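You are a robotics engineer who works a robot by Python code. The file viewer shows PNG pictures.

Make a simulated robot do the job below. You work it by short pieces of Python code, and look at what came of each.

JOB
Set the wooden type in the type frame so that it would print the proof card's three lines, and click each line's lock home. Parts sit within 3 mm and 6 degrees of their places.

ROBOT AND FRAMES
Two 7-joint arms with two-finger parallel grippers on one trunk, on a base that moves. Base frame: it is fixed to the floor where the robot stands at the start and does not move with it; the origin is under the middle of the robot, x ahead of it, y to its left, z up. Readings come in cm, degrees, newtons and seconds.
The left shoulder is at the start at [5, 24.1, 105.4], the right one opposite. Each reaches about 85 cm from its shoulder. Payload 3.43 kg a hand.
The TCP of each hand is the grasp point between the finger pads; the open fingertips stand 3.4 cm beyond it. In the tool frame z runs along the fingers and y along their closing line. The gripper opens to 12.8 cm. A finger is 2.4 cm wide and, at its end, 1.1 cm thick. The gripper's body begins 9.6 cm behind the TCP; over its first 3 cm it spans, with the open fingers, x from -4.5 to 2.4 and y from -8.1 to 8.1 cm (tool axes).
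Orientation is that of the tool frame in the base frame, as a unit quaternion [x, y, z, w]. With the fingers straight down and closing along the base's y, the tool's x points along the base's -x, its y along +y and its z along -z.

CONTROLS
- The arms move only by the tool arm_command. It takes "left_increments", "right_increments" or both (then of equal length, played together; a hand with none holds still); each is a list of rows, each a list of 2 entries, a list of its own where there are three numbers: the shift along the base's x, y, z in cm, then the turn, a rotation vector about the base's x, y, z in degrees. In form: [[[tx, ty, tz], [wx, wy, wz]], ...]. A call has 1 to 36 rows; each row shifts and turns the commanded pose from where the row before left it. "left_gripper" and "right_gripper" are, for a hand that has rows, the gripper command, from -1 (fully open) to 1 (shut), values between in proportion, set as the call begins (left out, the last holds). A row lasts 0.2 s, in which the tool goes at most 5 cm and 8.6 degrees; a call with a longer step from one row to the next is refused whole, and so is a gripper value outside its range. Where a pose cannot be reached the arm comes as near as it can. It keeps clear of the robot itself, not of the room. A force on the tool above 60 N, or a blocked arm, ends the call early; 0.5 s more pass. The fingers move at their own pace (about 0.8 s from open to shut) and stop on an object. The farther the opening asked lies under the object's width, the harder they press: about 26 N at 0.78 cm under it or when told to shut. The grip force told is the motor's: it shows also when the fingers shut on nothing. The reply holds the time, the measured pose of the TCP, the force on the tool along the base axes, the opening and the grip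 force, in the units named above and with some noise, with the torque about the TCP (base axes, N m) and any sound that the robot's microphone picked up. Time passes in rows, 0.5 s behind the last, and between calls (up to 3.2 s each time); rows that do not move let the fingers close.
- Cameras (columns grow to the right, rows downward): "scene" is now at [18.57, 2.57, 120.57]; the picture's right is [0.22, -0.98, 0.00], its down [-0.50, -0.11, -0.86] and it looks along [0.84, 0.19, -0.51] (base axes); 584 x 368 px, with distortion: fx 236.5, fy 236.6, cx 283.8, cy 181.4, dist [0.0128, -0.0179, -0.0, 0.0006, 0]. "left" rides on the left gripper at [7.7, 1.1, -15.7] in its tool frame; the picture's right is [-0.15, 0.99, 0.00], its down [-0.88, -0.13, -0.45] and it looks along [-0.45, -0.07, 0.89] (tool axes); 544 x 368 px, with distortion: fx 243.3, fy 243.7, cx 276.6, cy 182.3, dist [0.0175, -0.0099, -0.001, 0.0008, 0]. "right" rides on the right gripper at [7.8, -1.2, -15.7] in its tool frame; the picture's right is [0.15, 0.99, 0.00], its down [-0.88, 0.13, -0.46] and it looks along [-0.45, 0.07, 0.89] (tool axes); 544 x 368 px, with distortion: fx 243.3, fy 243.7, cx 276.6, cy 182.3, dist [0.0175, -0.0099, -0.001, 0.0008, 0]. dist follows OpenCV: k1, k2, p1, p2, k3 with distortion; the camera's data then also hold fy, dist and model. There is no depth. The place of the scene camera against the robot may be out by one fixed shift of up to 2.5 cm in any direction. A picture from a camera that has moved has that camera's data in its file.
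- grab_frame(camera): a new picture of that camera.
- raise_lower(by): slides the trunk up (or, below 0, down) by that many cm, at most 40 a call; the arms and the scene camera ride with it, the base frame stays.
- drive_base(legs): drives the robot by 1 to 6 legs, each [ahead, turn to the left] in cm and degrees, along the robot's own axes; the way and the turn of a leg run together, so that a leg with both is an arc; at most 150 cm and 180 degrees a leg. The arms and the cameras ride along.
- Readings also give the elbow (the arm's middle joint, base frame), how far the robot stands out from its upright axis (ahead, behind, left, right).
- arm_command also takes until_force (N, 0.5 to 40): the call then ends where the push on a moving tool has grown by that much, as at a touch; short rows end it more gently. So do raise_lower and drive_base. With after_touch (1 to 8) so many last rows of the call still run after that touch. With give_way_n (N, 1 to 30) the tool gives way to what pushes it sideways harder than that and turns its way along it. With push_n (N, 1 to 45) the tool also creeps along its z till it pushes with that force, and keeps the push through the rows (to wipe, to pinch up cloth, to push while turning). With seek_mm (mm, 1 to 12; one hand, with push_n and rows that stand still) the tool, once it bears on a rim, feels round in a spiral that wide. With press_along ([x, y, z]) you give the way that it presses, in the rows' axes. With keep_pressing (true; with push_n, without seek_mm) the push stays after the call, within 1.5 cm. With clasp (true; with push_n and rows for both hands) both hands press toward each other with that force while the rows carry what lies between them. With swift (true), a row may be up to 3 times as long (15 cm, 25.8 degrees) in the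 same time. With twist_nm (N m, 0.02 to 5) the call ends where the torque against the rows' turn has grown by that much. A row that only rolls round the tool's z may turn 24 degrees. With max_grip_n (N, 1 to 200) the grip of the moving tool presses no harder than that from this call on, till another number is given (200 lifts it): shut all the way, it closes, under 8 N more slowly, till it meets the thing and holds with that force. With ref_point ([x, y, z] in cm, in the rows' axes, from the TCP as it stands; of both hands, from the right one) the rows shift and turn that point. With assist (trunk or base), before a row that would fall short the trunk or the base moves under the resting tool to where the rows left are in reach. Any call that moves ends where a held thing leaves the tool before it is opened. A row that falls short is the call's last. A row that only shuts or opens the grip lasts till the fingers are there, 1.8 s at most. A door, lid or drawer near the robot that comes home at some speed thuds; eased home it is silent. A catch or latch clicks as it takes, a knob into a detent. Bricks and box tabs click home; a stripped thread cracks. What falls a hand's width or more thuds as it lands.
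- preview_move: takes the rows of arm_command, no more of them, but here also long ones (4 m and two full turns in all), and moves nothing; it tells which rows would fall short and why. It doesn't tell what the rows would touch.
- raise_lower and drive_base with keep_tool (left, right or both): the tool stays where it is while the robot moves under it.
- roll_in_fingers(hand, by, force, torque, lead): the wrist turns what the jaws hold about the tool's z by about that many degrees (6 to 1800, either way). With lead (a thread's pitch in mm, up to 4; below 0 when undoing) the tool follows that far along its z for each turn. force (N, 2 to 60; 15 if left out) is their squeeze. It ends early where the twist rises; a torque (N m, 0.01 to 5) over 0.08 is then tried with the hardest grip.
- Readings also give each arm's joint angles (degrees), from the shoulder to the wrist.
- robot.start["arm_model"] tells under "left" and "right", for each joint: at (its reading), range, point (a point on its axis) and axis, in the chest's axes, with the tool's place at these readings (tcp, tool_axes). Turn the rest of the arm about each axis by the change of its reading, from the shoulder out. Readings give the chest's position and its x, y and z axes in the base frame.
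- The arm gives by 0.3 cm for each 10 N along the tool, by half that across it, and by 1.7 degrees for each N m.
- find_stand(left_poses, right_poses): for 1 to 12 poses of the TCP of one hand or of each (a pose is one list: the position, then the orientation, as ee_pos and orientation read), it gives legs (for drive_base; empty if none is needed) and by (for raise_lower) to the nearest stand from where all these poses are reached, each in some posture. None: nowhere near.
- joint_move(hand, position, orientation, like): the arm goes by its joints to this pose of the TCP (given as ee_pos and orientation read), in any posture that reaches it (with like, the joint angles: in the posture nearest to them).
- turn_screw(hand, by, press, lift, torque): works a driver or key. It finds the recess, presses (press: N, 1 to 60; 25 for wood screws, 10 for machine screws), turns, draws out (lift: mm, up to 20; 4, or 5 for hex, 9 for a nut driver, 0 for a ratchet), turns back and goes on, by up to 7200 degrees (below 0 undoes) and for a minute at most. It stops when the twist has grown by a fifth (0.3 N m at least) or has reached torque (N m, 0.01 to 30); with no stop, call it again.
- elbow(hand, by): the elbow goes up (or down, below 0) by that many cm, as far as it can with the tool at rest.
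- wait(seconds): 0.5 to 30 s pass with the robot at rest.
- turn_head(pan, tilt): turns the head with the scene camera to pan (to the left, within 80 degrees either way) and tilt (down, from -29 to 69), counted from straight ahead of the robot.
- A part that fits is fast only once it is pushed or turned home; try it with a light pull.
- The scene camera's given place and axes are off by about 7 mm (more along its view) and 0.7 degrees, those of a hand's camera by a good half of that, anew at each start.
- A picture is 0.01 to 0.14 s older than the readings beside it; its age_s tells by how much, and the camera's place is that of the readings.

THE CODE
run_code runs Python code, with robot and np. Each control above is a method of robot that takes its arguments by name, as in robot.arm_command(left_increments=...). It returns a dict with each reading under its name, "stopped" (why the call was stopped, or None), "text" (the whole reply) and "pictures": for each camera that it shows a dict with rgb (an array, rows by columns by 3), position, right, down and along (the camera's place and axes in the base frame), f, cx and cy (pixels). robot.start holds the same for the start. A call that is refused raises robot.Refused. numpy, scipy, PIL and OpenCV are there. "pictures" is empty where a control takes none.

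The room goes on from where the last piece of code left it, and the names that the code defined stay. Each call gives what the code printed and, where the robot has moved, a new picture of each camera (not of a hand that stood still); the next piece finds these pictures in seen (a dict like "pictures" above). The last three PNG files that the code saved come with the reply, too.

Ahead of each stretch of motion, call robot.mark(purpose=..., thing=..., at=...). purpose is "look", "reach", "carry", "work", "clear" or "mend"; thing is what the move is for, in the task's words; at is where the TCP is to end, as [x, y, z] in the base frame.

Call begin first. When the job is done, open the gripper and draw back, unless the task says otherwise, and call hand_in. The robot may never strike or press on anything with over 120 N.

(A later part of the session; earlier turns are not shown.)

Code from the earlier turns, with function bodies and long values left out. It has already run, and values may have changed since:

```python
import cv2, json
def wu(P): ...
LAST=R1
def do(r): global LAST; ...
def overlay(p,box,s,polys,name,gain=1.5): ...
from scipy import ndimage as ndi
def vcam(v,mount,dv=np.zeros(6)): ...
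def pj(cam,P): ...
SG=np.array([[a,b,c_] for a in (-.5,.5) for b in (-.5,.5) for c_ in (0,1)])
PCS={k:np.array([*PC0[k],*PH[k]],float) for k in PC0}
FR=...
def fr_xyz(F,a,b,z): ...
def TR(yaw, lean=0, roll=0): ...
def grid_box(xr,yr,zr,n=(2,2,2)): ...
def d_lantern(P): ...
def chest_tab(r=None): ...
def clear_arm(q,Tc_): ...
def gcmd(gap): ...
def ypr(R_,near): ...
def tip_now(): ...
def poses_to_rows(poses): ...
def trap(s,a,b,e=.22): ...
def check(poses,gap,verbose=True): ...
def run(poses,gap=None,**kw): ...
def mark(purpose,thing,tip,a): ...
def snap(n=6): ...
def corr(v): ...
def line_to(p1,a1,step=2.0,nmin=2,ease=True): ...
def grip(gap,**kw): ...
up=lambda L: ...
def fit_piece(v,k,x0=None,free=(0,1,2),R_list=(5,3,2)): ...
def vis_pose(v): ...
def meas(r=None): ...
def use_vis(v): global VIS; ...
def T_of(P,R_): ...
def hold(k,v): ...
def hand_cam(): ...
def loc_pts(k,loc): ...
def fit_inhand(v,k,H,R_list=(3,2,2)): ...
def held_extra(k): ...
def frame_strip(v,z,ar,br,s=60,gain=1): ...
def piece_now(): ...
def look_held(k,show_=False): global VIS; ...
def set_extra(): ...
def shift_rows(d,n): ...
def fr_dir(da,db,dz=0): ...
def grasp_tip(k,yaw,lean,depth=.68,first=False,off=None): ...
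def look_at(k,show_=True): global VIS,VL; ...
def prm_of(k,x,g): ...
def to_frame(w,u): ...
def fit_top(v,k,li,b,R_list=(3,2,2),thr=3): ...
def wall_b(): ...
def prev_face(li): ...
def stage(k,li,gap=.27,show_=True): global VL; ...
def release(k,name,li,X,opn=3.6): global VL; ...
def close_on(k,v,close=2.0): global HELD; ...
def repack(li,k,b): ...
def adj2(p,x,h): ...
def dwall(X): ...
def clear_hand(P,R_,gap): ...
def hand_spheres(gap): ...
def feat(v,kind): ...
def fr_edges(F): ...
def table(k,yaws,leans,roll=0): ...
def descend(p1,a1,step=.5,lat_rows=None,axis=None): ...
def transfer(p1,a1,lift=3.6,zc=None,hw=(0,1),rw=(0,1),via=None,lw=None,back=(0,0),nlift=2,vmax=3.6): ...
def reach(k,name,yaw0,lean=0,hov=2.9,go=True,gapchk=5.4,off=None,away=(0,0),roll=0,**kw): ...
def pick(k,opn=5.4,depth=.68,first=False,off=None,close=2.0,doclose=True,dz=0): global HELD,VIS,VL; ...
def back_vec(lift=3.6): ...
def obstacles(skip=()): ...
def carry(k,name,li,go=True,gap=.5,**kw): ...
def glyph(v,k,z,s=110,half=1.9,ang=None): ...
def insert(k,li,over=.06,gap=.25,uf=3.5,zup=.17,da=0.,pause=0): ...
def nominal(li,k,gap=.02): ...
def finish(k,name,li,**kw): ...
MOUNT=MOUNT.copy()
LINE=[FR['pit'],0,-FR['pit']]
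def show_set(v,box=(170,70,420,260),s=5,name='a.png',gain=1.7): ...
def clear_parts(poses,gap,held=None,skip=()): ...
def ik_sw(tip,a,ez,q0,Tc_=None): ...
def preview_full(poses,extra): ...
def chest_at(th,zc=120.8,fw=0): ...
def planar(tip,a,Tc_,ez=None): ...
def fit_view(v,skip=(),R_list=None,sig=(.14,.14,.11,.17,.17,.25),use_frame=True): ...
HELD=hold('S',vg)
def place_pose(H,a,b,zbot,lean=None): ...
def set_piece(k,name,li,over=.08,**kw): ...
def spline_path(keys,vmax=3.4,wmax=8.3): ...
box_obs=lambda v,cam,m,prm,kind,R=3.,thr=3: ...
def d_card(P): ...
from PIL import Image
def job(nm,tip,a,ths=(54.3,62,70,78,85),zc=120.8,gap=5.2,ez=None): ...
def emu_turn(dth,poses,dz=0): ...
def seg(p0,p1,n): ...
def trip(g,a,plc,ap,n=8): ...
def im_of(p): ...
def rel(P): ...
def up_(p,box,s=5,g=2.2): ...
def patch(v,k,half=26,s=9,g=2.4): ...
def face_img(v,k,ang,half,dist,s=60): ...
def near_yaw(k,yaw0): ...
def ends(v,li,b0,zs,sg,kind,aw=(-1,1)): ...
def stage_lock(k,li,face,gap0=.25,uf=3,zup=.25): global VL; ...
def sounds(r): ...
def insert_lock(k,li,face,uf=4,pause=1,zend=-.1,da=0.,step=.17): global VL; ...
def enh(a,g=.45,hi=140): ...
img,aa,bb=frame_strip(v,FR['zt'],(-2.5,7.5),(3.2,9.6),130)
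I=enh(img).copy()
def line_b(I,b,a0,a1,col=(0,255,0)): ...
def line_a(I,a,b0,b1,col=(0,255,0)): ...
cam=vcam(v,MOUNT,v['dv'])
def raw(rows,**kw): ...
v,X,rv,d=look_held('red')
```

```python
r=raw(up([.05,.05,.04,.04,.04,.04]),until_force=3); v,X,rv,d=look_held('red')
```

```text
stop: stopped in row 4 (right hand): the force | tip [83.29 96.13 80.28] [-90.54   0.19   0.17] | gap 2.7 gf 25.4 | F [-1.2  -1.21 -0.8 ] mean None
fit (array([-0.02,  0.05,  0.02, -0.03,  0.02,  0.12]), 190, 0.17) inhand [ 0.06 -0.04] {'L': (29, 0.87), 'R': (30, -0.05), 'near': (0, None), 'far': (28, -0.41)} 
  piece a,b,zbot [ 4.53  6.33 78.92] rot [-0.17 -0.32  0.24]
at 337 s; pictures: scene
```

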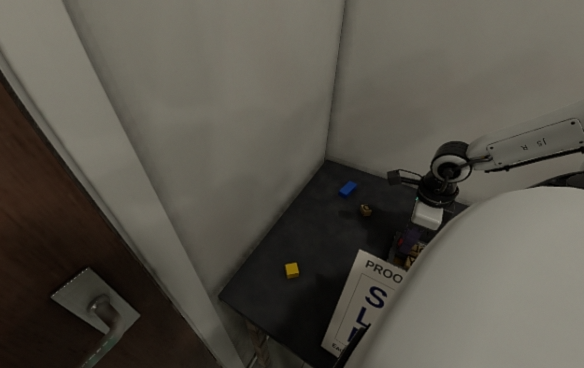

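```python
X,_=piece_now(); print(release('red','red lock',0,X)); show_set(VL,name='b.png'); vRed=VL
if LAST['right_finger_gap']>3.4:
    ok=reach('blue','blue lock',-12,lean=0,go=True,gapchk=5.2,off=0,zc=84.8,hw=(0,.95),rw=(0,.9),vmax=3.3); print(ok)
```

```text
grip: stop None tip [83.14 96.11 80.35] [-90.54   0.23   0.28] gap 3.58 gf 0.1 F [0.59 0.82 0.1 ]
    left_mean force : [0.04, 0.0, -0.21]
    right_mean force : [-0.74, 0.35, -0.27]
tip read [83.14 96.11 80.35] [-90.54   0.23   0.28] seen [83.12 96.18 80.22] [-90.57   0.28   0.33]
True
15 rows {'wall': (8.1, 14), 'card': (11.4, 0), 'lant': (27.3, 0), 'awall': (9.1, 14), 'acard': (14.5, 14), 'alant': (17.0, 0), '-err': (-0.0, 14)} q_end [  57.   85.  -76.   72.  -87.   72. -102.] elbow [ 84.1   90.84 118.46] | every row is in reach
  at grip (8.1, 14) (11.4, 0) every row is in reach
stop: None | tip [ 97.26 116.    82.11] ang [-11.91  -0.18  -0.37] | elbow [ 84.06  91.   118.12] | q [  55.   85.  -73.   72.  -87.   73. -102.] | gap 3.58 gf 0.3 | F [-0.53 -0.6   0.5 ] | chest z 120.64
tip read [ 97.26 116.    82.11] [-11.91  -0.18  -0.37] seen [ 97.29 116.17  82.1 ] [-11.71  -0.22  -0.33]
fit (array([ 0.06,  0.07,  0.05,  0.02, -0.02,  0.18]), 100, 0.1) | piece blue [ 97.55 116.2   78.49   6.35] (99, 0.07) was [ 97.4  116.18  78.25   6.68]
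True
at 342 s; pictures: scene, right, b.png, a.png
```

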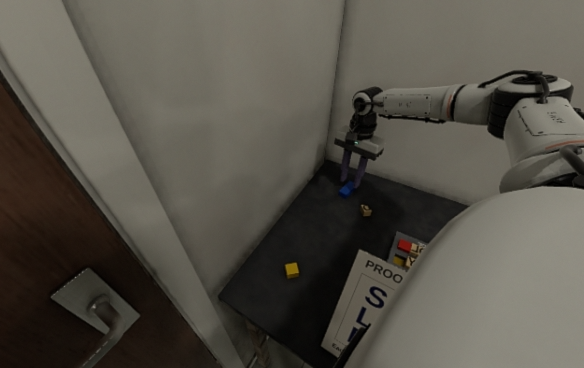

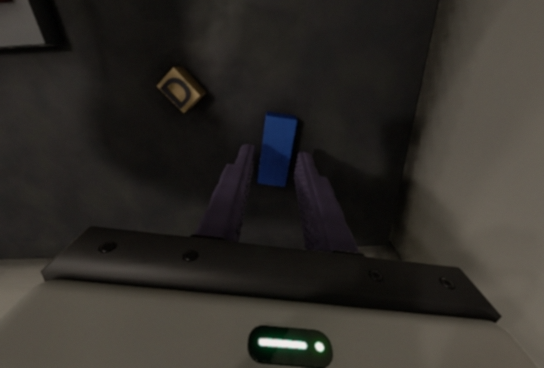

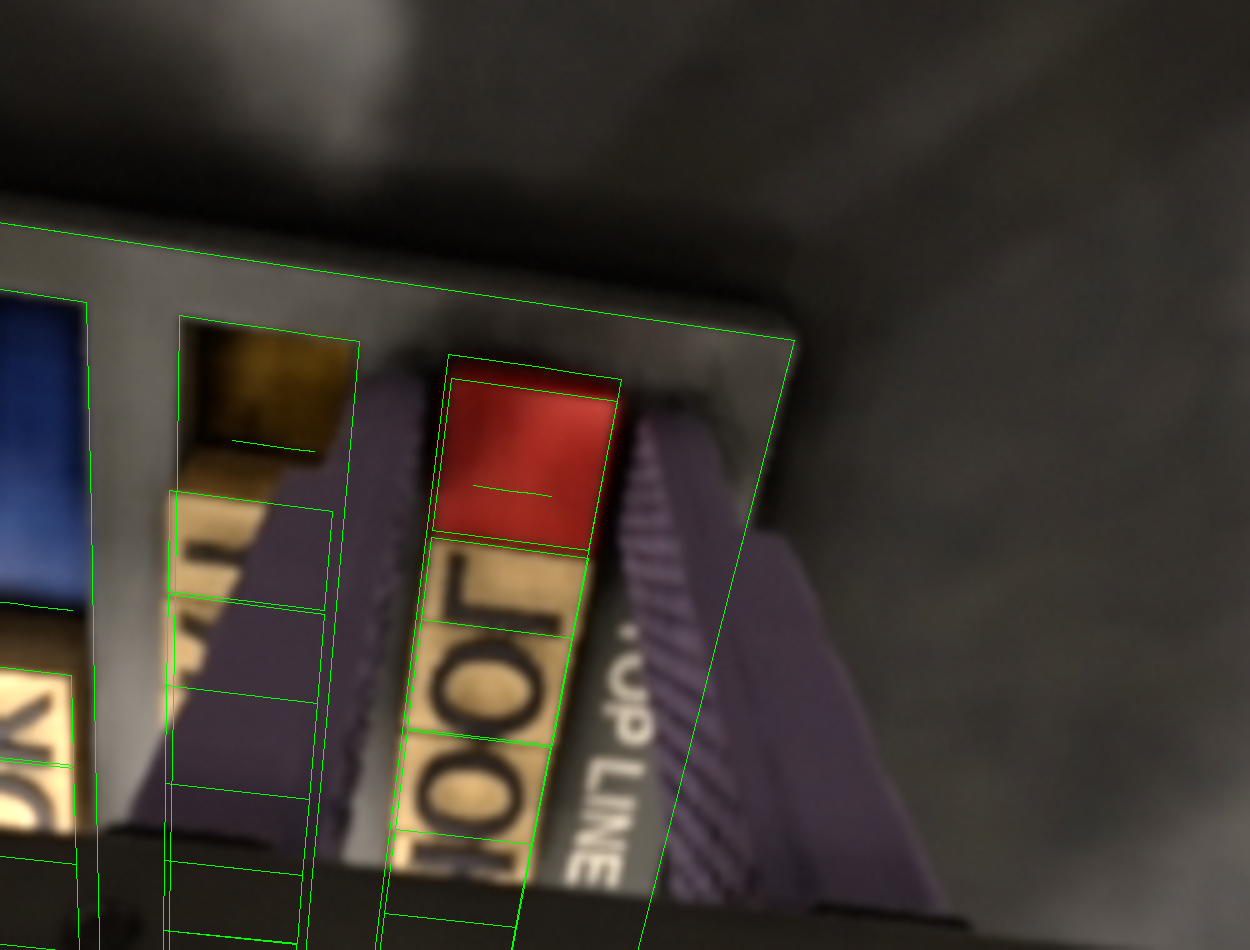

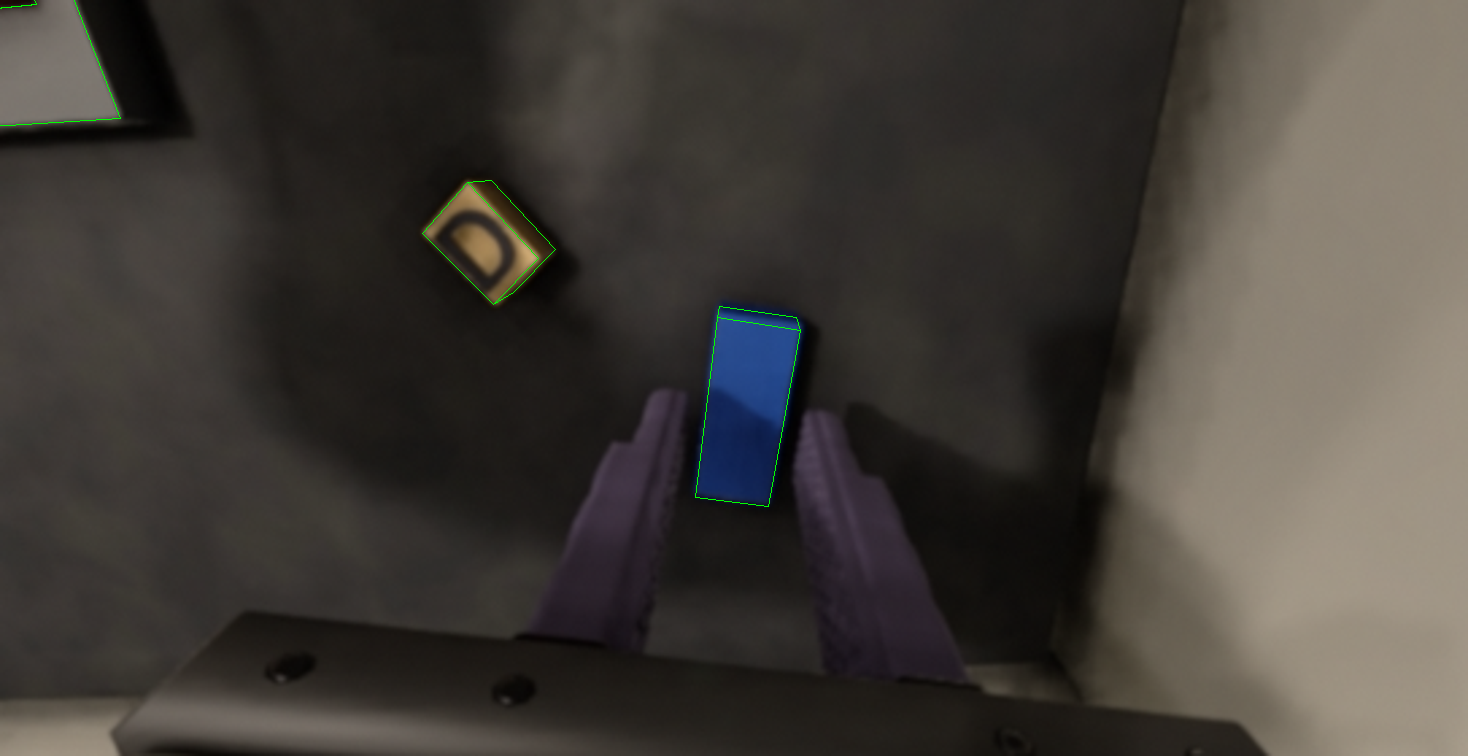

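```python
PCS['blue'][:3]=[97.41,116.18,78.3]; keepb=PCS['blue'].copy()
ok=pick('blue',opn=5.2,depth=.48,off=0,doclose=False); print(ok,PCS['blue'])
PCS['blue'][:]=keepb
if ok: print(close_on('blue',VL)); overlay(snap(),(220,90,330,230),7,[pj(hand_cam(),loc_pts('blue',SG)@HELD[:3,:3].T+HELD[:3,3])[i] for i in ([1,3,7,5],[0,2,6,4])],'b.png',2.5)
```

```text
stop: None | tip [ 97.63 116.14  79.35] ang [-11.91   0.26   0.02] | elbow [ 84.19  91.51 117.21] | q [  52.   82.  -74.   69.  -87.   68. -103.] | gap 5.19 gf 0.0 | F [0.81 0.62 0.7 ] | chest z 120.64
tip read [ 97.63 116.14  79.35] [-11.91   0.26   0.02] seen [ 97.6  116.25  79.33] [-11.86   0.19   0.14]
fit (array([0.02, 0.13, 0.01, 0.07, 0.  , 0.05]), 102, 0.07) | piece [ 97.39 116.19  78.31   6.7 ] (155, 0.09) | want tip [ 97.41 116.18  79.33]
True [ 97.4  116.19  78.3    6.68]
grip: stop None tip [ 97.62 116.14  79.35] [-11.91   0.16  -0.04] gap 2.72 gf 25.4 F [ 0.07  0.07 -0.3 ]
    left_mean force : [0.16, 0.03, -0.09]
    right_mean force : [0.08, -0.18, 0.12]
tip read [ 97.62 116.14  79.35] [-11.91   0.16  -0.04] seen [ 97.6  116.27  79.31] [-11.86   0.16   0.16]
held [0.17 0.   4.63] inhand [ 0.03 -0.01] {'L': (61, -0.35), 'R': (64, -0.16), 'near': (29, -0.46), 'far': (27, -0.54)}
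True
at 345 s; pictures: scene, right, a.png, b.png
```

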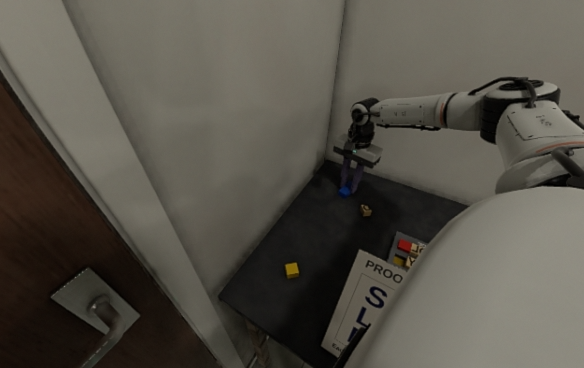

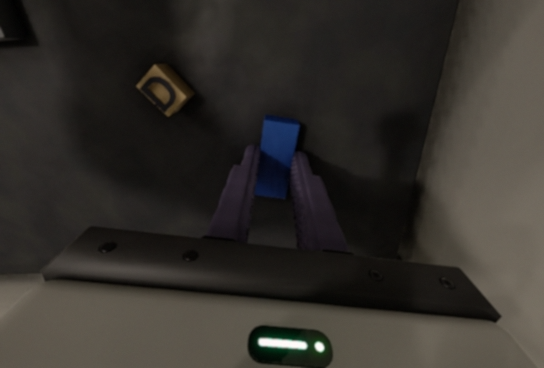

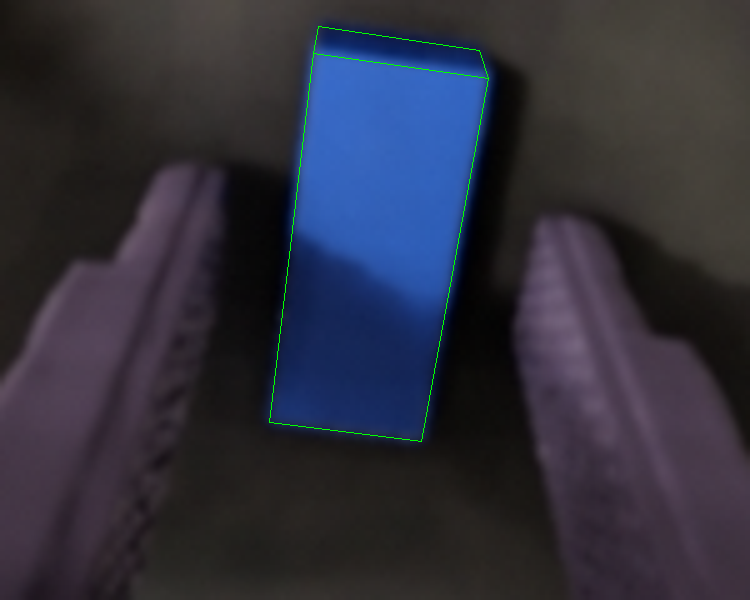

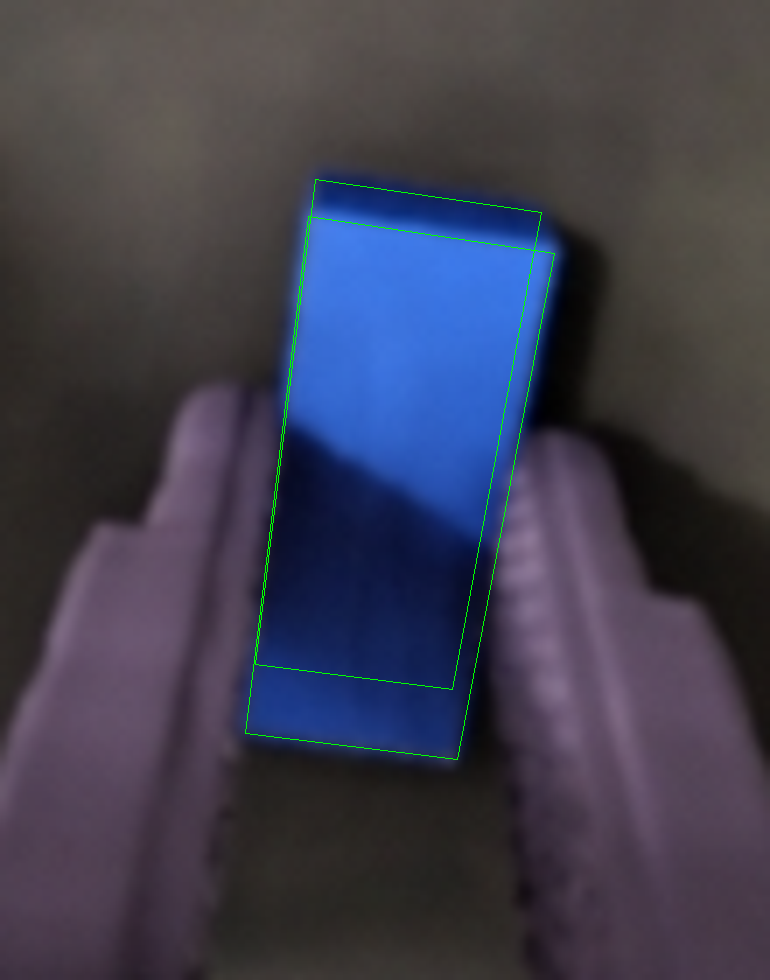

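```python
HELD[0,3]+=.02
ok=carry('blue','blue lock',2,vmax=3.3,zc=84.8,lift=3.4,hw=(0,.95),rw=(0,.8)); print(ok)
X,rv=piece_now()
if (not LAST['stopped']) and LAST['right_finger_gap']>2.6 and abs(X[0]+4.5)<.4 and abs(X[1]-4.93)<.3: stage_lock('blue',2,1.0,gap0=.36,uf=2.5)
```

```text
18 rows {'wall': (8.1, 1), 'card': (3.5, 16), 'lant': (26.4, 17), 'awall': (9.0, 0), 'acard': (9.8, 17), 'alant': (17.9, 8), '-err': (-0.0, 17)} q_end [  49.  127. -101.  142. -113.   44.   12.] elbow [ 76.29  74.48 131.72] | every row is in reach
  parts (0.5, 'K', 17)
stop: None | tip [73.92 94.62 82.32] ang [-90.53   0.28  -0.23] | elbow [ 76.03  73.92 131.16] | q [  51.  128. -102.  142. -112.   45.   11.] | gap 2.69 gf 25.9 | F [ 0.67 -0.6   0.3 ] | chest z 120.28
fit (array([-0.04, -0.04,  0.12,  0.  , -0.1 ,  0.05]), 133, 0.2) inhand [ 0.04 -0.02] {'L': (73, 0.07), 'R': (72, -0.09), 'near': (29, -0.46), 'far': (26, -0.39)} 
  piece a,b,zbot [-4.66  4.77 81.16] rot [-0.02  0.2   0.33]
True
stop: None | tip [74.16 94.15 81.29] ang [-91.     0.07  -0.15] | elbow [ 76.46  74.12 130.67] | q [  51.  127. -104.  141. -114.   44.   12.] | gap 2.69 gf 25.6 | F [-0.15  0.13 -0.5 ] | chest z 120.28
fit (array([-0.01,  0.02, -0.  , -0.02, -0.01,  0.05]), 79, 0.16) inhand [ 0.04 -0.02] {'L': (73, 0.08), 'R': (72, -0.17), 'near': (29, -0.63), 'far': (22, -0.44)} 
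  piece a,b,zbot [-4.44  4.38 80.01] rot [ 0.04  0.2  -0.14]
  right face 1.04 left end 7.71
at 351 s; pictures: scene, right, a.png
```

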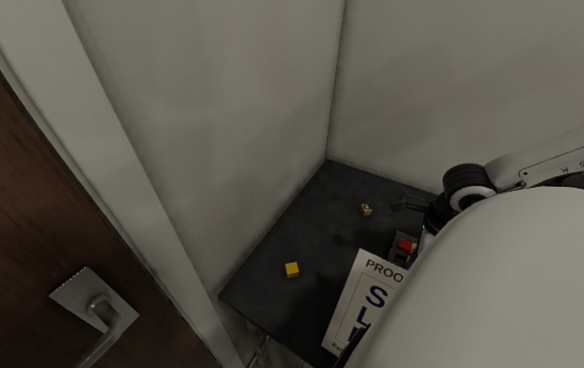

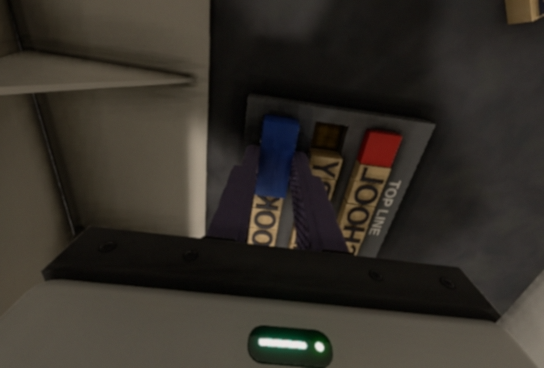

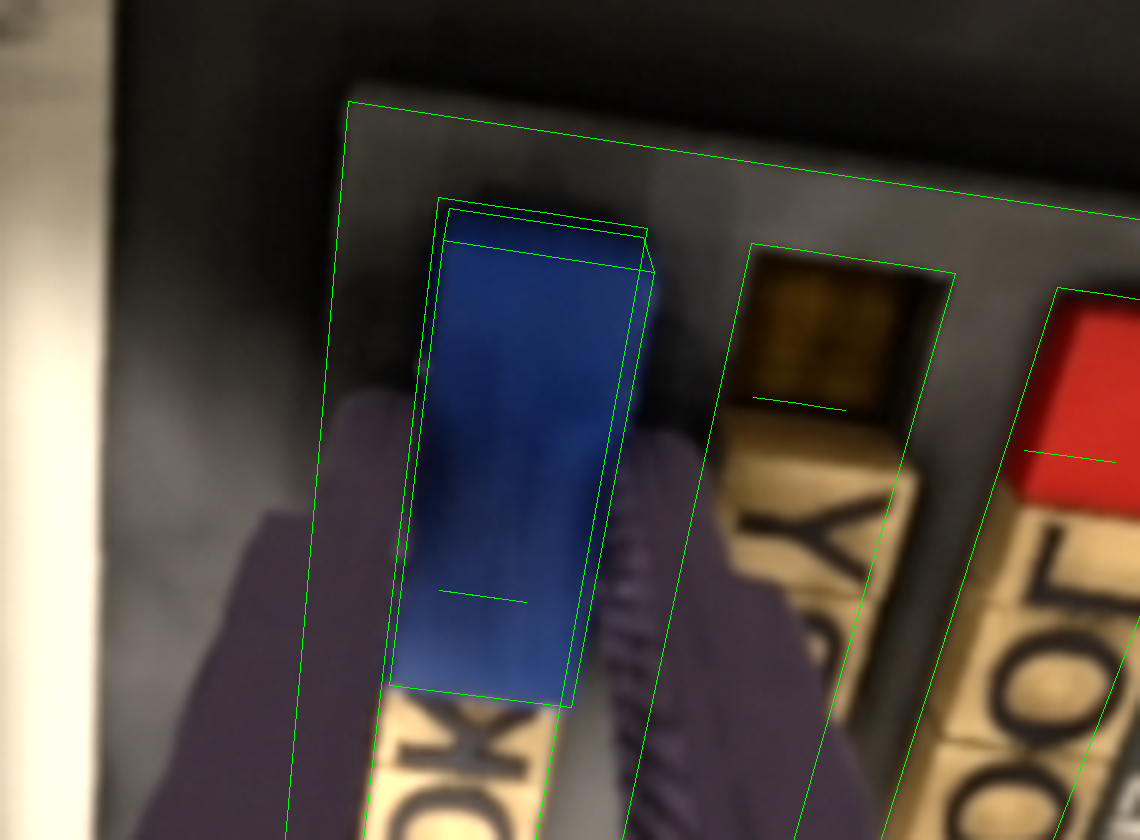

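```python
t,a=place_pose(HELD,-4.5,4.38,FR['zf']+.1); mark('work','blue lock',t,a)
X=insert_lock('blue',2,1.02,pause=0,da=.04,uf=4.5,zend=-.2,step=.16)
```

```text
rows 10
stop: stopped in row 10 (right hand): the force on the tool changed by as much as was asked; the commanded pose now lies on the row's line, as far along as the tool got | tip [74.07 94.16 80.22] ang [-91.    -0.07   0.15] | elbow [ 77.11  74.68 130.  ] | q [  51.  125. -107.  140. -119.   43.   15.] | gap 2.69 gf 25.9 | F [ 0.9   0.27 -0.6 ] | chest z 120.28
    heard : snap
    stopped in row 10 (right hand) : the force on the tool changed by as much as was asked; the commanded pose now lies on the row's line, as far along as the tool got
   >> heard: snap
fit (array([-0.07,  0.01, -0.02,  0.  ,  0.04,  0.  ]), 84, 0.16) inhand [-0.12 -0.01] {'L': (73, -0.23), 'R': (73, -0.26), 'near': (15, 1.69), 'far': (27, -0.28)} 
  piece a,b,zbot [-4.48  4.38 78.81] rot [ 0.17 -0.19 -0.14]
  right face 1.04 left end 7.71  over floor 0.03
at 354 s; pictures: scene, right, a.png
```

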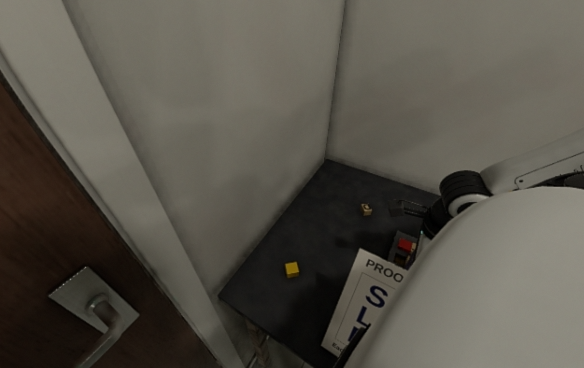

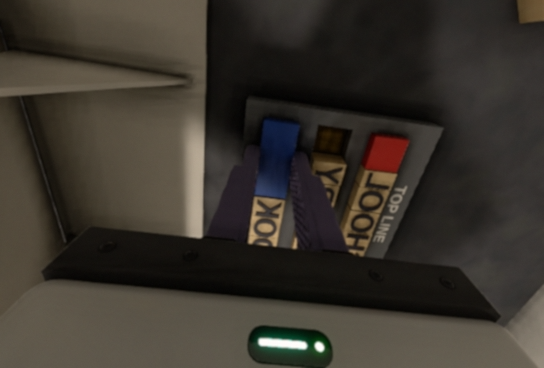

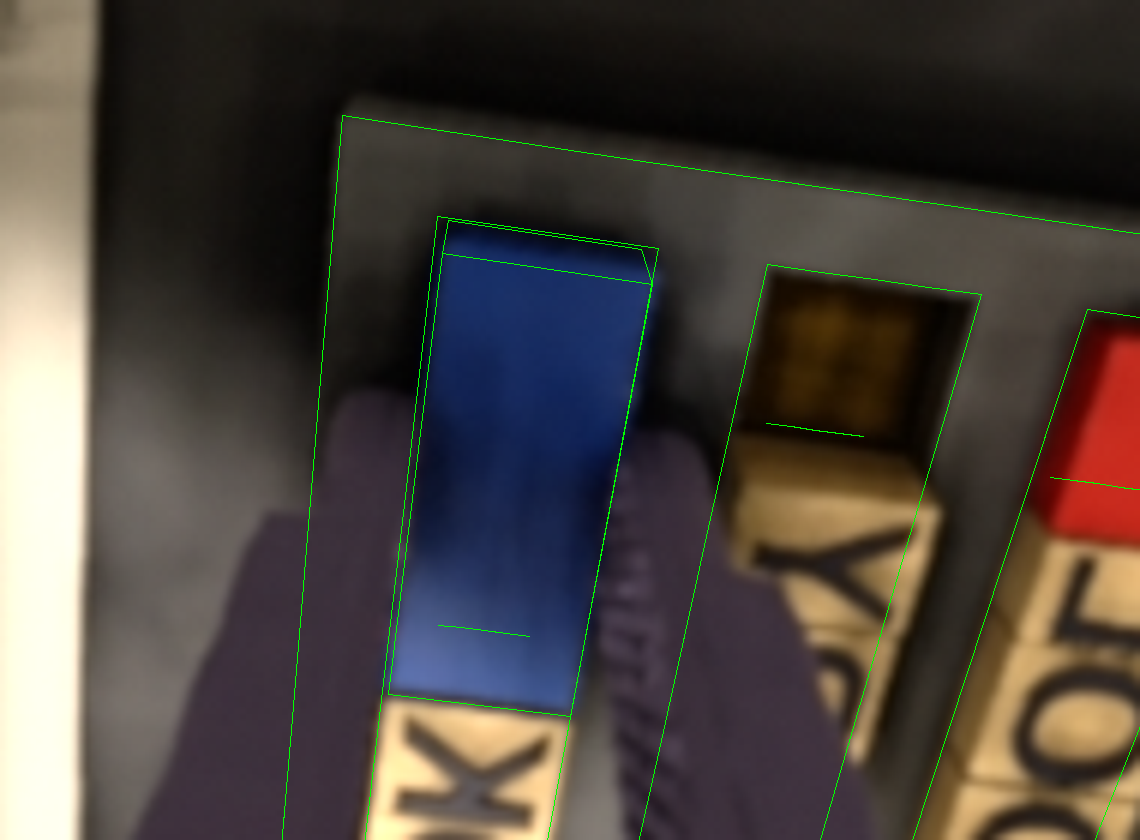

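```python
z0_=tip_now()[0][2]
r=raw(up([.05,.05,.04,.04,.04,.04,.04]),until_force=3); v,X,rv,d=look_held('blue')
if r['stopped'] and X[2]<FR['zf']+.18:
    print(release('blue','blue lock',2,X)); vBlue=VL
    PCS['yellow'][2]=-48.4
    for via in ((73,109),(75,110)):
        reach('yellow','yellow lock',-138,lean=0,go=False,gapchk=5.2,off=0,zc=84.6,hw=(0,1),rw=(0.1,.92),vmax=3.2,via=via,back=(.3,0))
```

```text
stop: stopped in row 2 (right hand): the force | tip [74.07 94.16 80.22] [-91.    -0.07   0.15] | gap 2.69 gf 25.5 | F [ 0.29 -0.12 -0.4 ] mean None
fit (array([-0.07,  0.01, -0.02,  0.  ,  0.04,  0.  ]), 84, 0.17) inhand [-0.12 -0.01] {'L': (73, -0.21), 'R': (73, -0.23), 'near': (20, 1.53), 'far': (27, -0.24)} 
  piece a,b,zbot [-4.47  4.38 78.8 ] rot [ 0.17 -0.19 -0.15]
grip: stop None tip [74.07 94.1  80.1 ] [-90.9    0.08   0.21] gap 3.62 gf 0.0 F [ 0.1   0.71 -0.1 ]
    left_mean force : [-0.14, -0.04, 0.03]
    right_mean force : [0.1, 0.36, -0.23]
tip read [74.07 94.1  80.1 ] [-90.9    0.08   0.21] seen [74.07 94.11 80.07] [-90.95   0.14   0.38]
True
16 rows {'wall': (4.2, 15), 'card': (3.0, 0), 'lant': (25.8, 0), 'awall': (7.2, 15), 'acard': (8.9, 15), 'alant': (17.0, 0), '-err': (-0.0, 15)} q_end [  57.   72.  -77.  129. -110.   81.   95.] elbow [ 83.29  96.67 114.33] | every row is in reach
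  at grip (4.2, 16) (3.0, 0) every row is in reach
17 rows {'wall': (4.2, 16), 'card': (3.0, 0), 'lant': (25.8, 0), 'awall': (7.2, 16), 'acard': (8.9, 16), 'alant': (17.0, 0), '-err': (-0.0, 16)} q_end [  56.   72.  -76.  129. -110.   82.   95.] elbow [ 83.27  96.62 114.19] | every row is in reach
  at grip (4.2, 17) (3.0, 0) every row is in reach
at 355 s; pictures: scene, right, a.png
```

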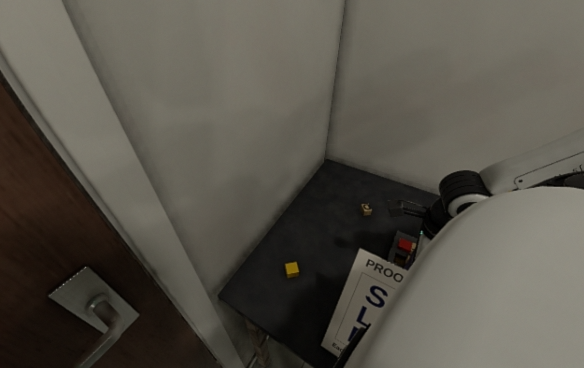

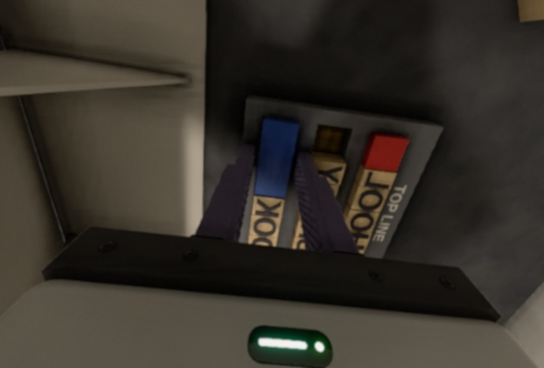

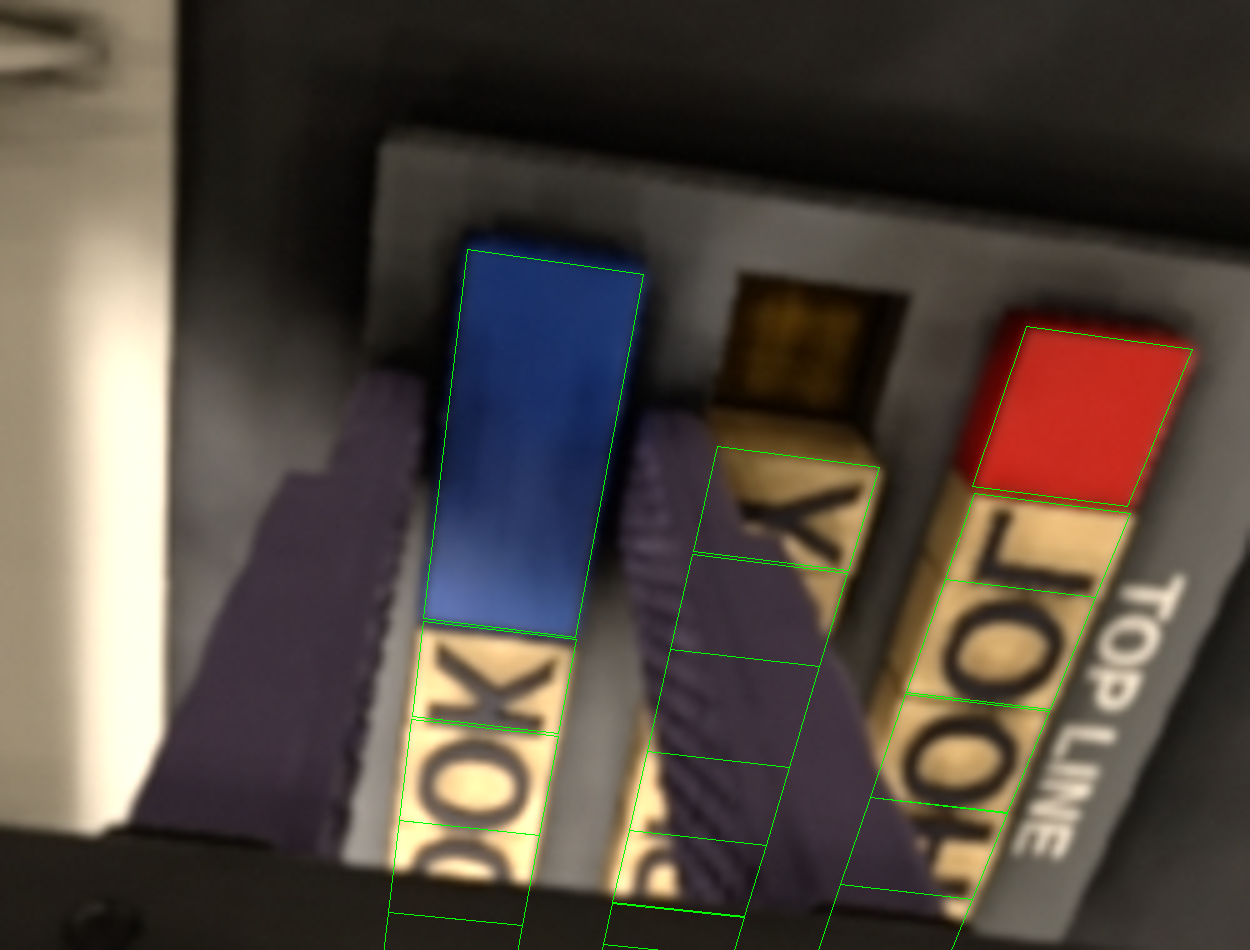

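```python
tipY=grasp_tip('yellow',-138.4,0,off=0); ps=transfer(tipY+[0,0,2.9],[-138.4,0,0],zc=84.6,hw=(0,1),rw=(0.1,.92),vmax=3.2,via=(74,109.5),back=(.3,0))
cl=[round(clear_hand(np.array(t)-3.4*TR(*a_).as_matrix()[:,2],TR(*a_),3.6)['card'],1) for t,a_ in ps]; print(cl)
if min(cl)>2.9:
    ok=reach('yellow','yellow lock',-138,lean=0,go=True,gapchk=5.2,off=0,zc=84.6,hw=(0,1),rw=(0.1,.92),vmax=3.2,via=(74,109.5),back=(.3,0)); print(ok)
```

```text
[3.6, 3.8, 3.9, 4.1, 4.4, 4.6, 4.5, 4.1, 5.1, 5.2, 6.3, 6.0, 5.9, 6.2, 6.0, 6.0]
16 rows {'wall': (4.2, 15), 'card': (3.0, 0), 'lant': (25.8, 0), 'awall': (7.2, 15), 'acard': (8.9, 15), 'alant': (17.0, 0), '-err': (-0.0, 15)} q_end [  56.   72.  -77.  129. -110.   81.   95.] elbow [ 83.28  96.64 114.26] | every row is in reach
  at grip (4.2, 16) (3.0, 0) every row is in reach
stop: None | tip [ 62.88 118.31  82.2 ] ang [-138.5     0.11    0.01] | elbow [ 83.23  97.03 114.91] | q [  58.   71.  -80.  128. -110.   80.   96.] | gap 3.62 gf 0.1 | F [-0.88 -0.69 -0.5 ] | chest z 120.66
tip read [ 62.88 118.31  82.2 ] [-138.5     0.11    0.01] seen [ 62.89 118.38  82.11] [-138.26    0.08    0.  ]
fit (array([ 0.03,  0.1 , -0.03,  0.07, -0.02,  0.07]), 54, 0.1) | piece yellow [ 62.99 118.28 -48.5    2.59] (61, 0.09) was [ 62.98 118.24 -48.4    2.63]
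True
at 359 s; pictures: scene, right, a.png
```

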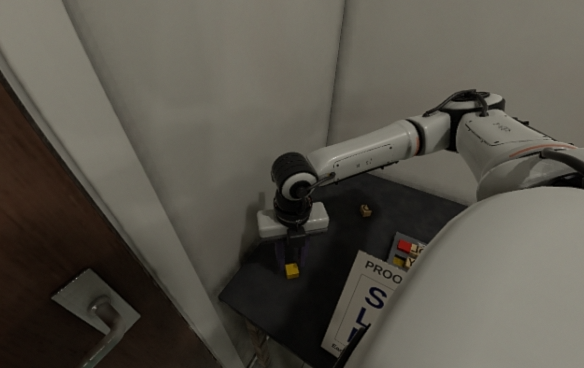

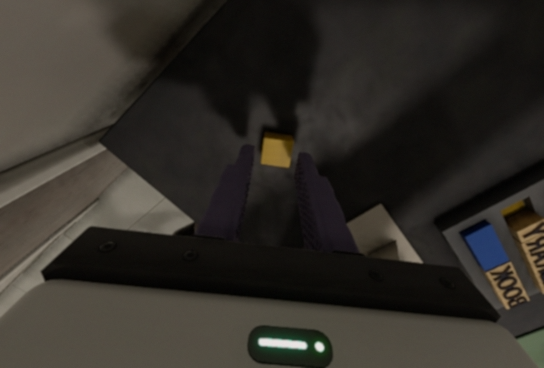

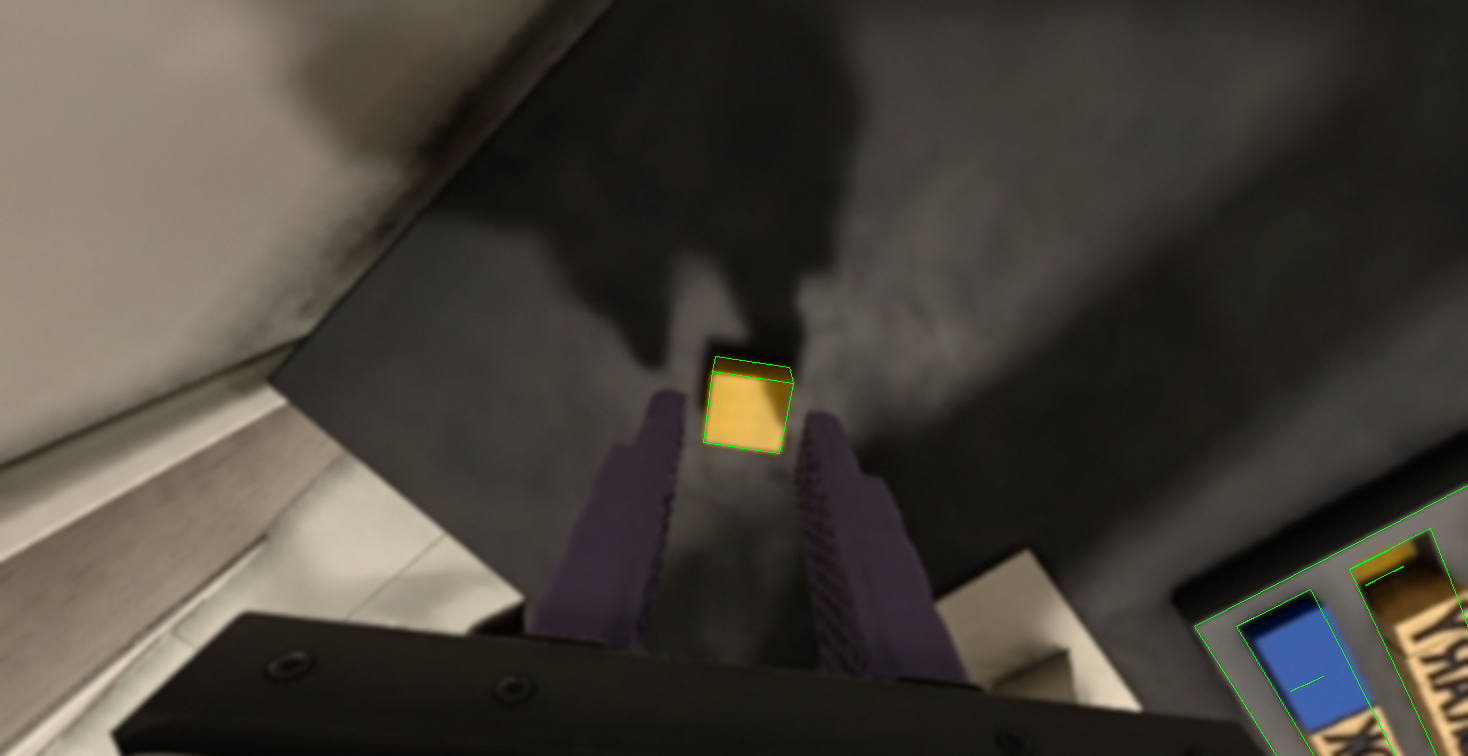

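```python
PCS['yellow'][3]=2.59
ok=pick('yellow',opn=5.2,depth=.48,off=-.15); print(ok)
if ok:
    kw=dict(vmax=3.2,zc=84.6,lift=3.4,hw=(0,.97),rw=(0.05,.85),via=(75,110))
    tip,a=place_pose(HELD,LINE[1],prev_face(1)+.5+PCS['yellow'][3]/2,FR['zt']+1.25); print(tip,a)
    poses=transfer(tip,a,**kw); ok,mins,pv=check(poses,2.8); print(clear_parts(poses,2.8,'yellow'))
```

```text
stop: None | tip [ 63.35 118.29  79.39] ang [-138.84   -0.      0.  ] | elbow [ 83.13  97.37 113.82] | q [  55.   70.  -82.  125. -114.   77.   96.] | gap 5.2 gf 0.0 | F [0.67 0.61 0.4 ] | chest z 120.66
tip read [ 63.35 118.29  79.39] [-138.84   -0.      0.  ] seen [ 63.14 118.25  79.25] [-138.72   -0.02   -0.1 ]
fit (array([ 0.03,  0.08, -0.06,  0.1 , -0.  ,  0.08]), 30, 0.07) | piece [ 63.   118.22 -48.     2.61] (87, 0.11) | want tip [ 63.1  118.37  79.33]
grip: stop None tip [ 63.36 118.28  79.39] [-138.72   -0.      0.  ] gap 2.7 gf 18.5 F [-0.07 -0.07  0.  ]
    left_mean force : [-0.32, -0.06, 0.1]
    right_mean force : [0.39, -0.07, -0.14]
tip read [ 63.36 118.28  79.39] [-138.72   -0.      0.  ] seen [ 63.14 118.24  79.25] [-138.73   -0.02   -0.1 ]
held [-0.11  0.    4.57] inhand [-0.03 -0.  ] {'L': (29, -0.31), 'R': (23, 0.2), 'near': (28, -0.63), 'far': (28, -0.57)}
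True
[78.56 96.93 82.28] [-90.79  -0.02   0.  ]
16 rows {'wall': (4.2, 0), 'card': (5.8, 8), 'lant': (28.0, 15), 'awall': (7.2, 0), 'acard': (7.8, 0), 'alant': (17.1, 10), '-err': (-0.0, 15)} q_end [  52.  124.  -97.  133. -103.   47.    3.] elbow [ 77.49  75.15 129.98] | every row is in reach
(0.5, 'Y', 15)
at 361 s; pictures: scene, right, a.png, b.png
```

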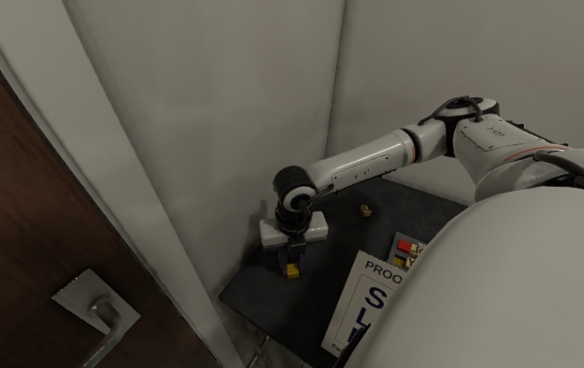

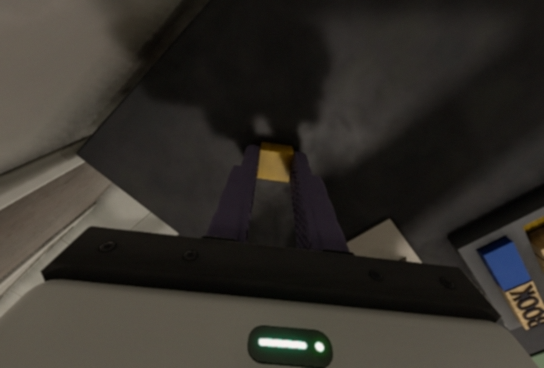

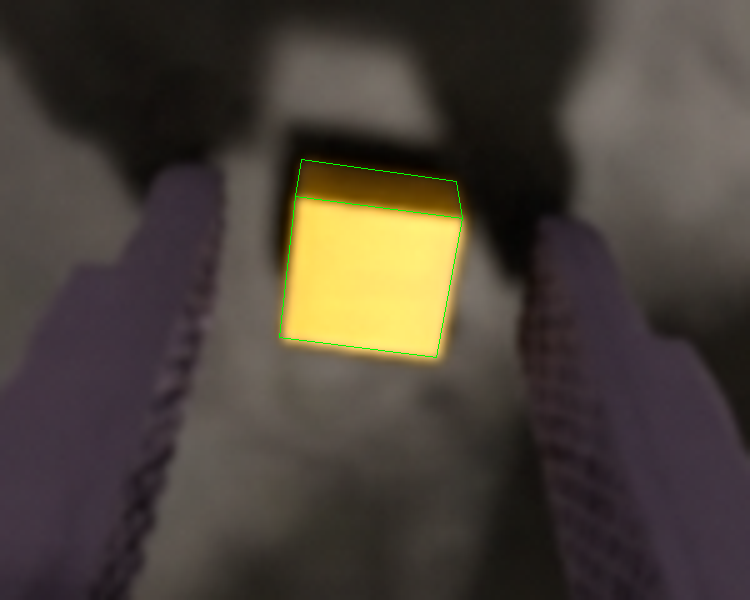

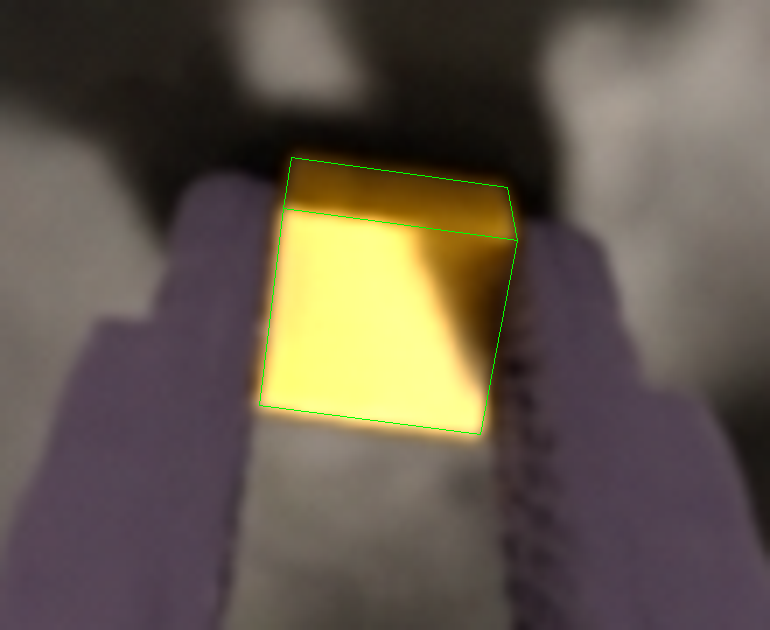

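```python
HELD[0,3]-=.02; PCS['yellow'][3]=2.6
ok=carry('yellow','yellow lock',1,**kw); print(ok)
X,rv=piece_now()
if (not LAST['stopped']) and LAST['right_finger_gap']>2.6 and abs(X[0])<.4 and abs(X[1]-6.91)<.3: stage_lock('yellow',1,5.08,gap0=.32,uf=2.5)
```

```text
16 rows {'wall': (4.2, 0), 'card': (5.8, 8), 'lant': (28.0, 15), 'awall': (7.2, 0), 'acard': (7.8, 0), 'alant': (17.1, 10), '-err': (-0.0, 15)} q_end [  52.  123.  -97.  133. -103.   47.    3.] elbow [ 77.5   75.16 129.97] | every row is in reach
  parts (0.5, 'Y', 15)
stop: None | tip [78.58 96.96 82.44] ang [-90.79  -0.08  -0.21] | elbow [ 77.94  75.28 130.6 ] | q [  50.  124.  -96.  132. -102.   46.    3.] | gap 2.7 gf 25.8 | F [ 0.12  0.29 -0.2 ] | chest z 120.63
fit (array([ 0.01,  0.03, -0.05, -0.02,  0.03,  0.07]), 166, 0.12) inhand [ 0.01 -0.01] {'L': (29, 0.35), 'R': (29, 0.19), 'near': (28, -0.47), 'far': (28, -0.58)} 
  piece a,b,zbot [ 0.01  6.92 81.18] rot [-0.01  0.08  0.13]
True
stop: None | tip [78.68 96.5  81.38] ang [-90.9   -0.08  -0.21] | elbow [ 77.99  75.59 130.53] | q [  50.  123.  -98.  132. -104.   44.    4.] | gap 2.7 gf 25.3 | F [ 0.41  0.31 -0.1 ] | chest z 120.63
fit (array([-0.04, -0.05,  0.04, -0.03,  0.02,  0.11]), 161, 0.15) inhand [ 0.02 -0.01] {'L': (29, 0.37), 'R': (29, 0.22), 'near': (28, -0.49), 'far': (28, -0.48)} 
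  piece a,b,zbot [ 0.04  6.45 80.13] rot [-0.04  0.16  0.05]
  right face 5.15 left end 7.75
at 367 s; pictures: scene, right, a.png
```

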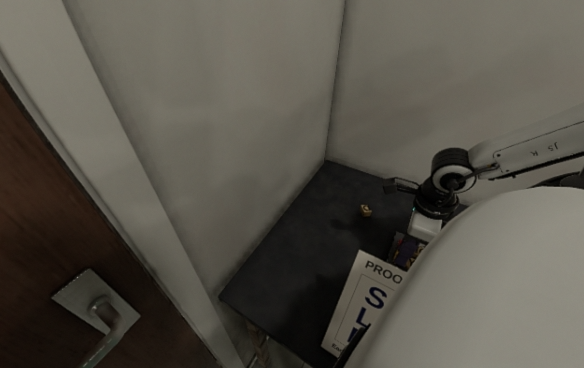

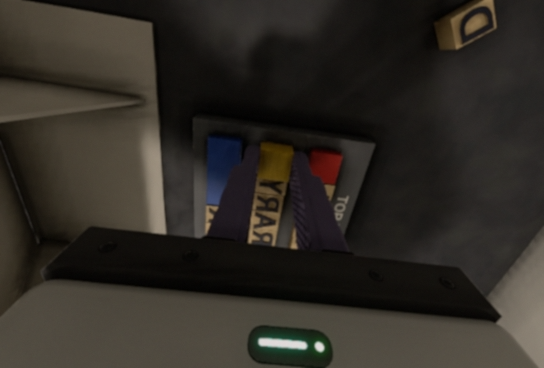

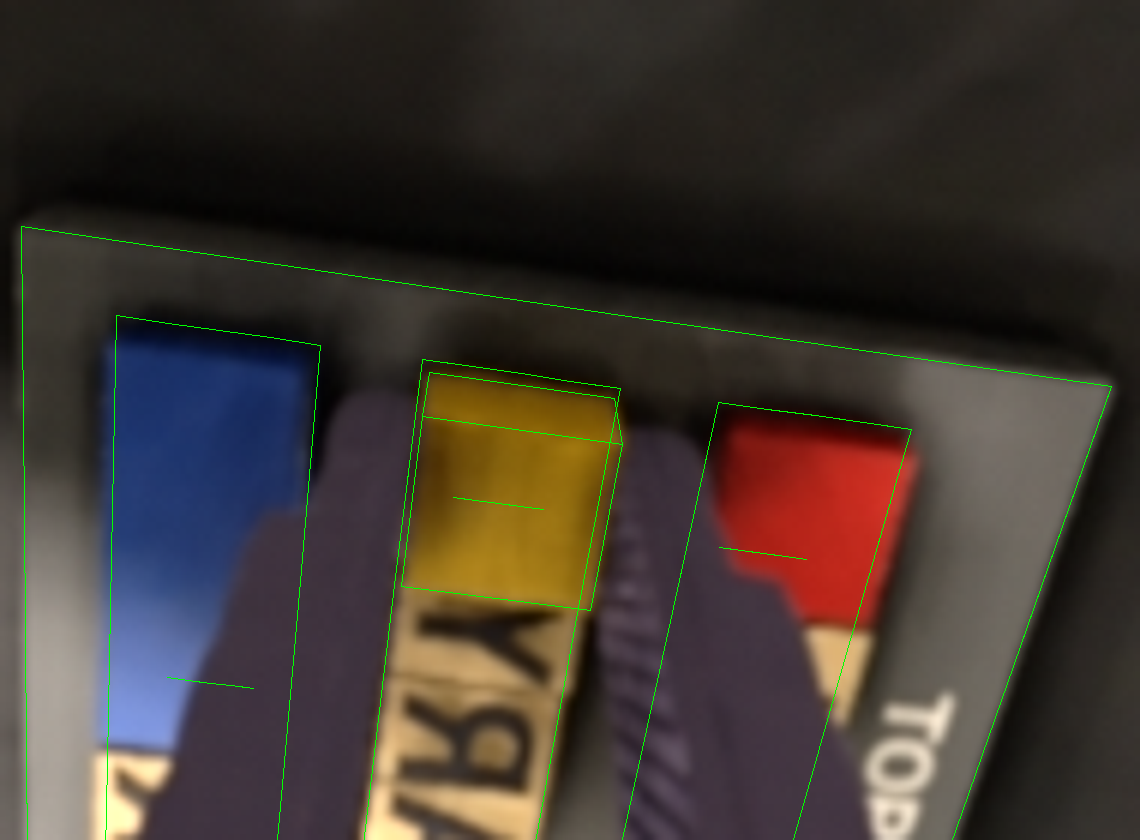

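```python
t,a=place_pose(HELD,0,6.42,FR['zf']+.1); mark('work','yellow lock',t,a)
X=insert_lock('yellow',1,5.12,pause=0,da=.035,uf=4.5,zend=-.22,step=.16)
```

```text
rows 11
stop: stopped in row 10 (right hand): the force on the tool changed by as much as was asked; the commanded pose now lies on the row's line, as far along as the tool got | tip [78.62 96.6  80.05] ang [-90.9   -0.21   0.08] | elbow [ 78.59  76.41 129.79] | q [  49.  121. -100.  131. -107.   42.    6.] | gap 2.7 gf 25.6 | F [-1.21  4.67 -0.3 ] | chest z 120.63
    heard : snap
    stopped in row 10 (right hand) : the force on the tool changed by as much as was asked; the commanded pose now lies on the row's line, as far along as the tool got
   >> heard: snap
fit (array([ 0.03,  0.  ,  0.05,  0.02, -0.02,  0.07]), 162, 0.14) inhand [ 0.03 -0.01] {'L': (28, 0.39), 'R': (28, 0.26), 'near': (0, None), 'far': (28, -0.39)} 
  piece a,b,zbot [ 0.    6.45 78.91] rot [ 0.01 -0.05  0.06]
  right face 5.15 left end 7.75  over floor 0.14
at 370 s; pictures: scene, right, a.png
```

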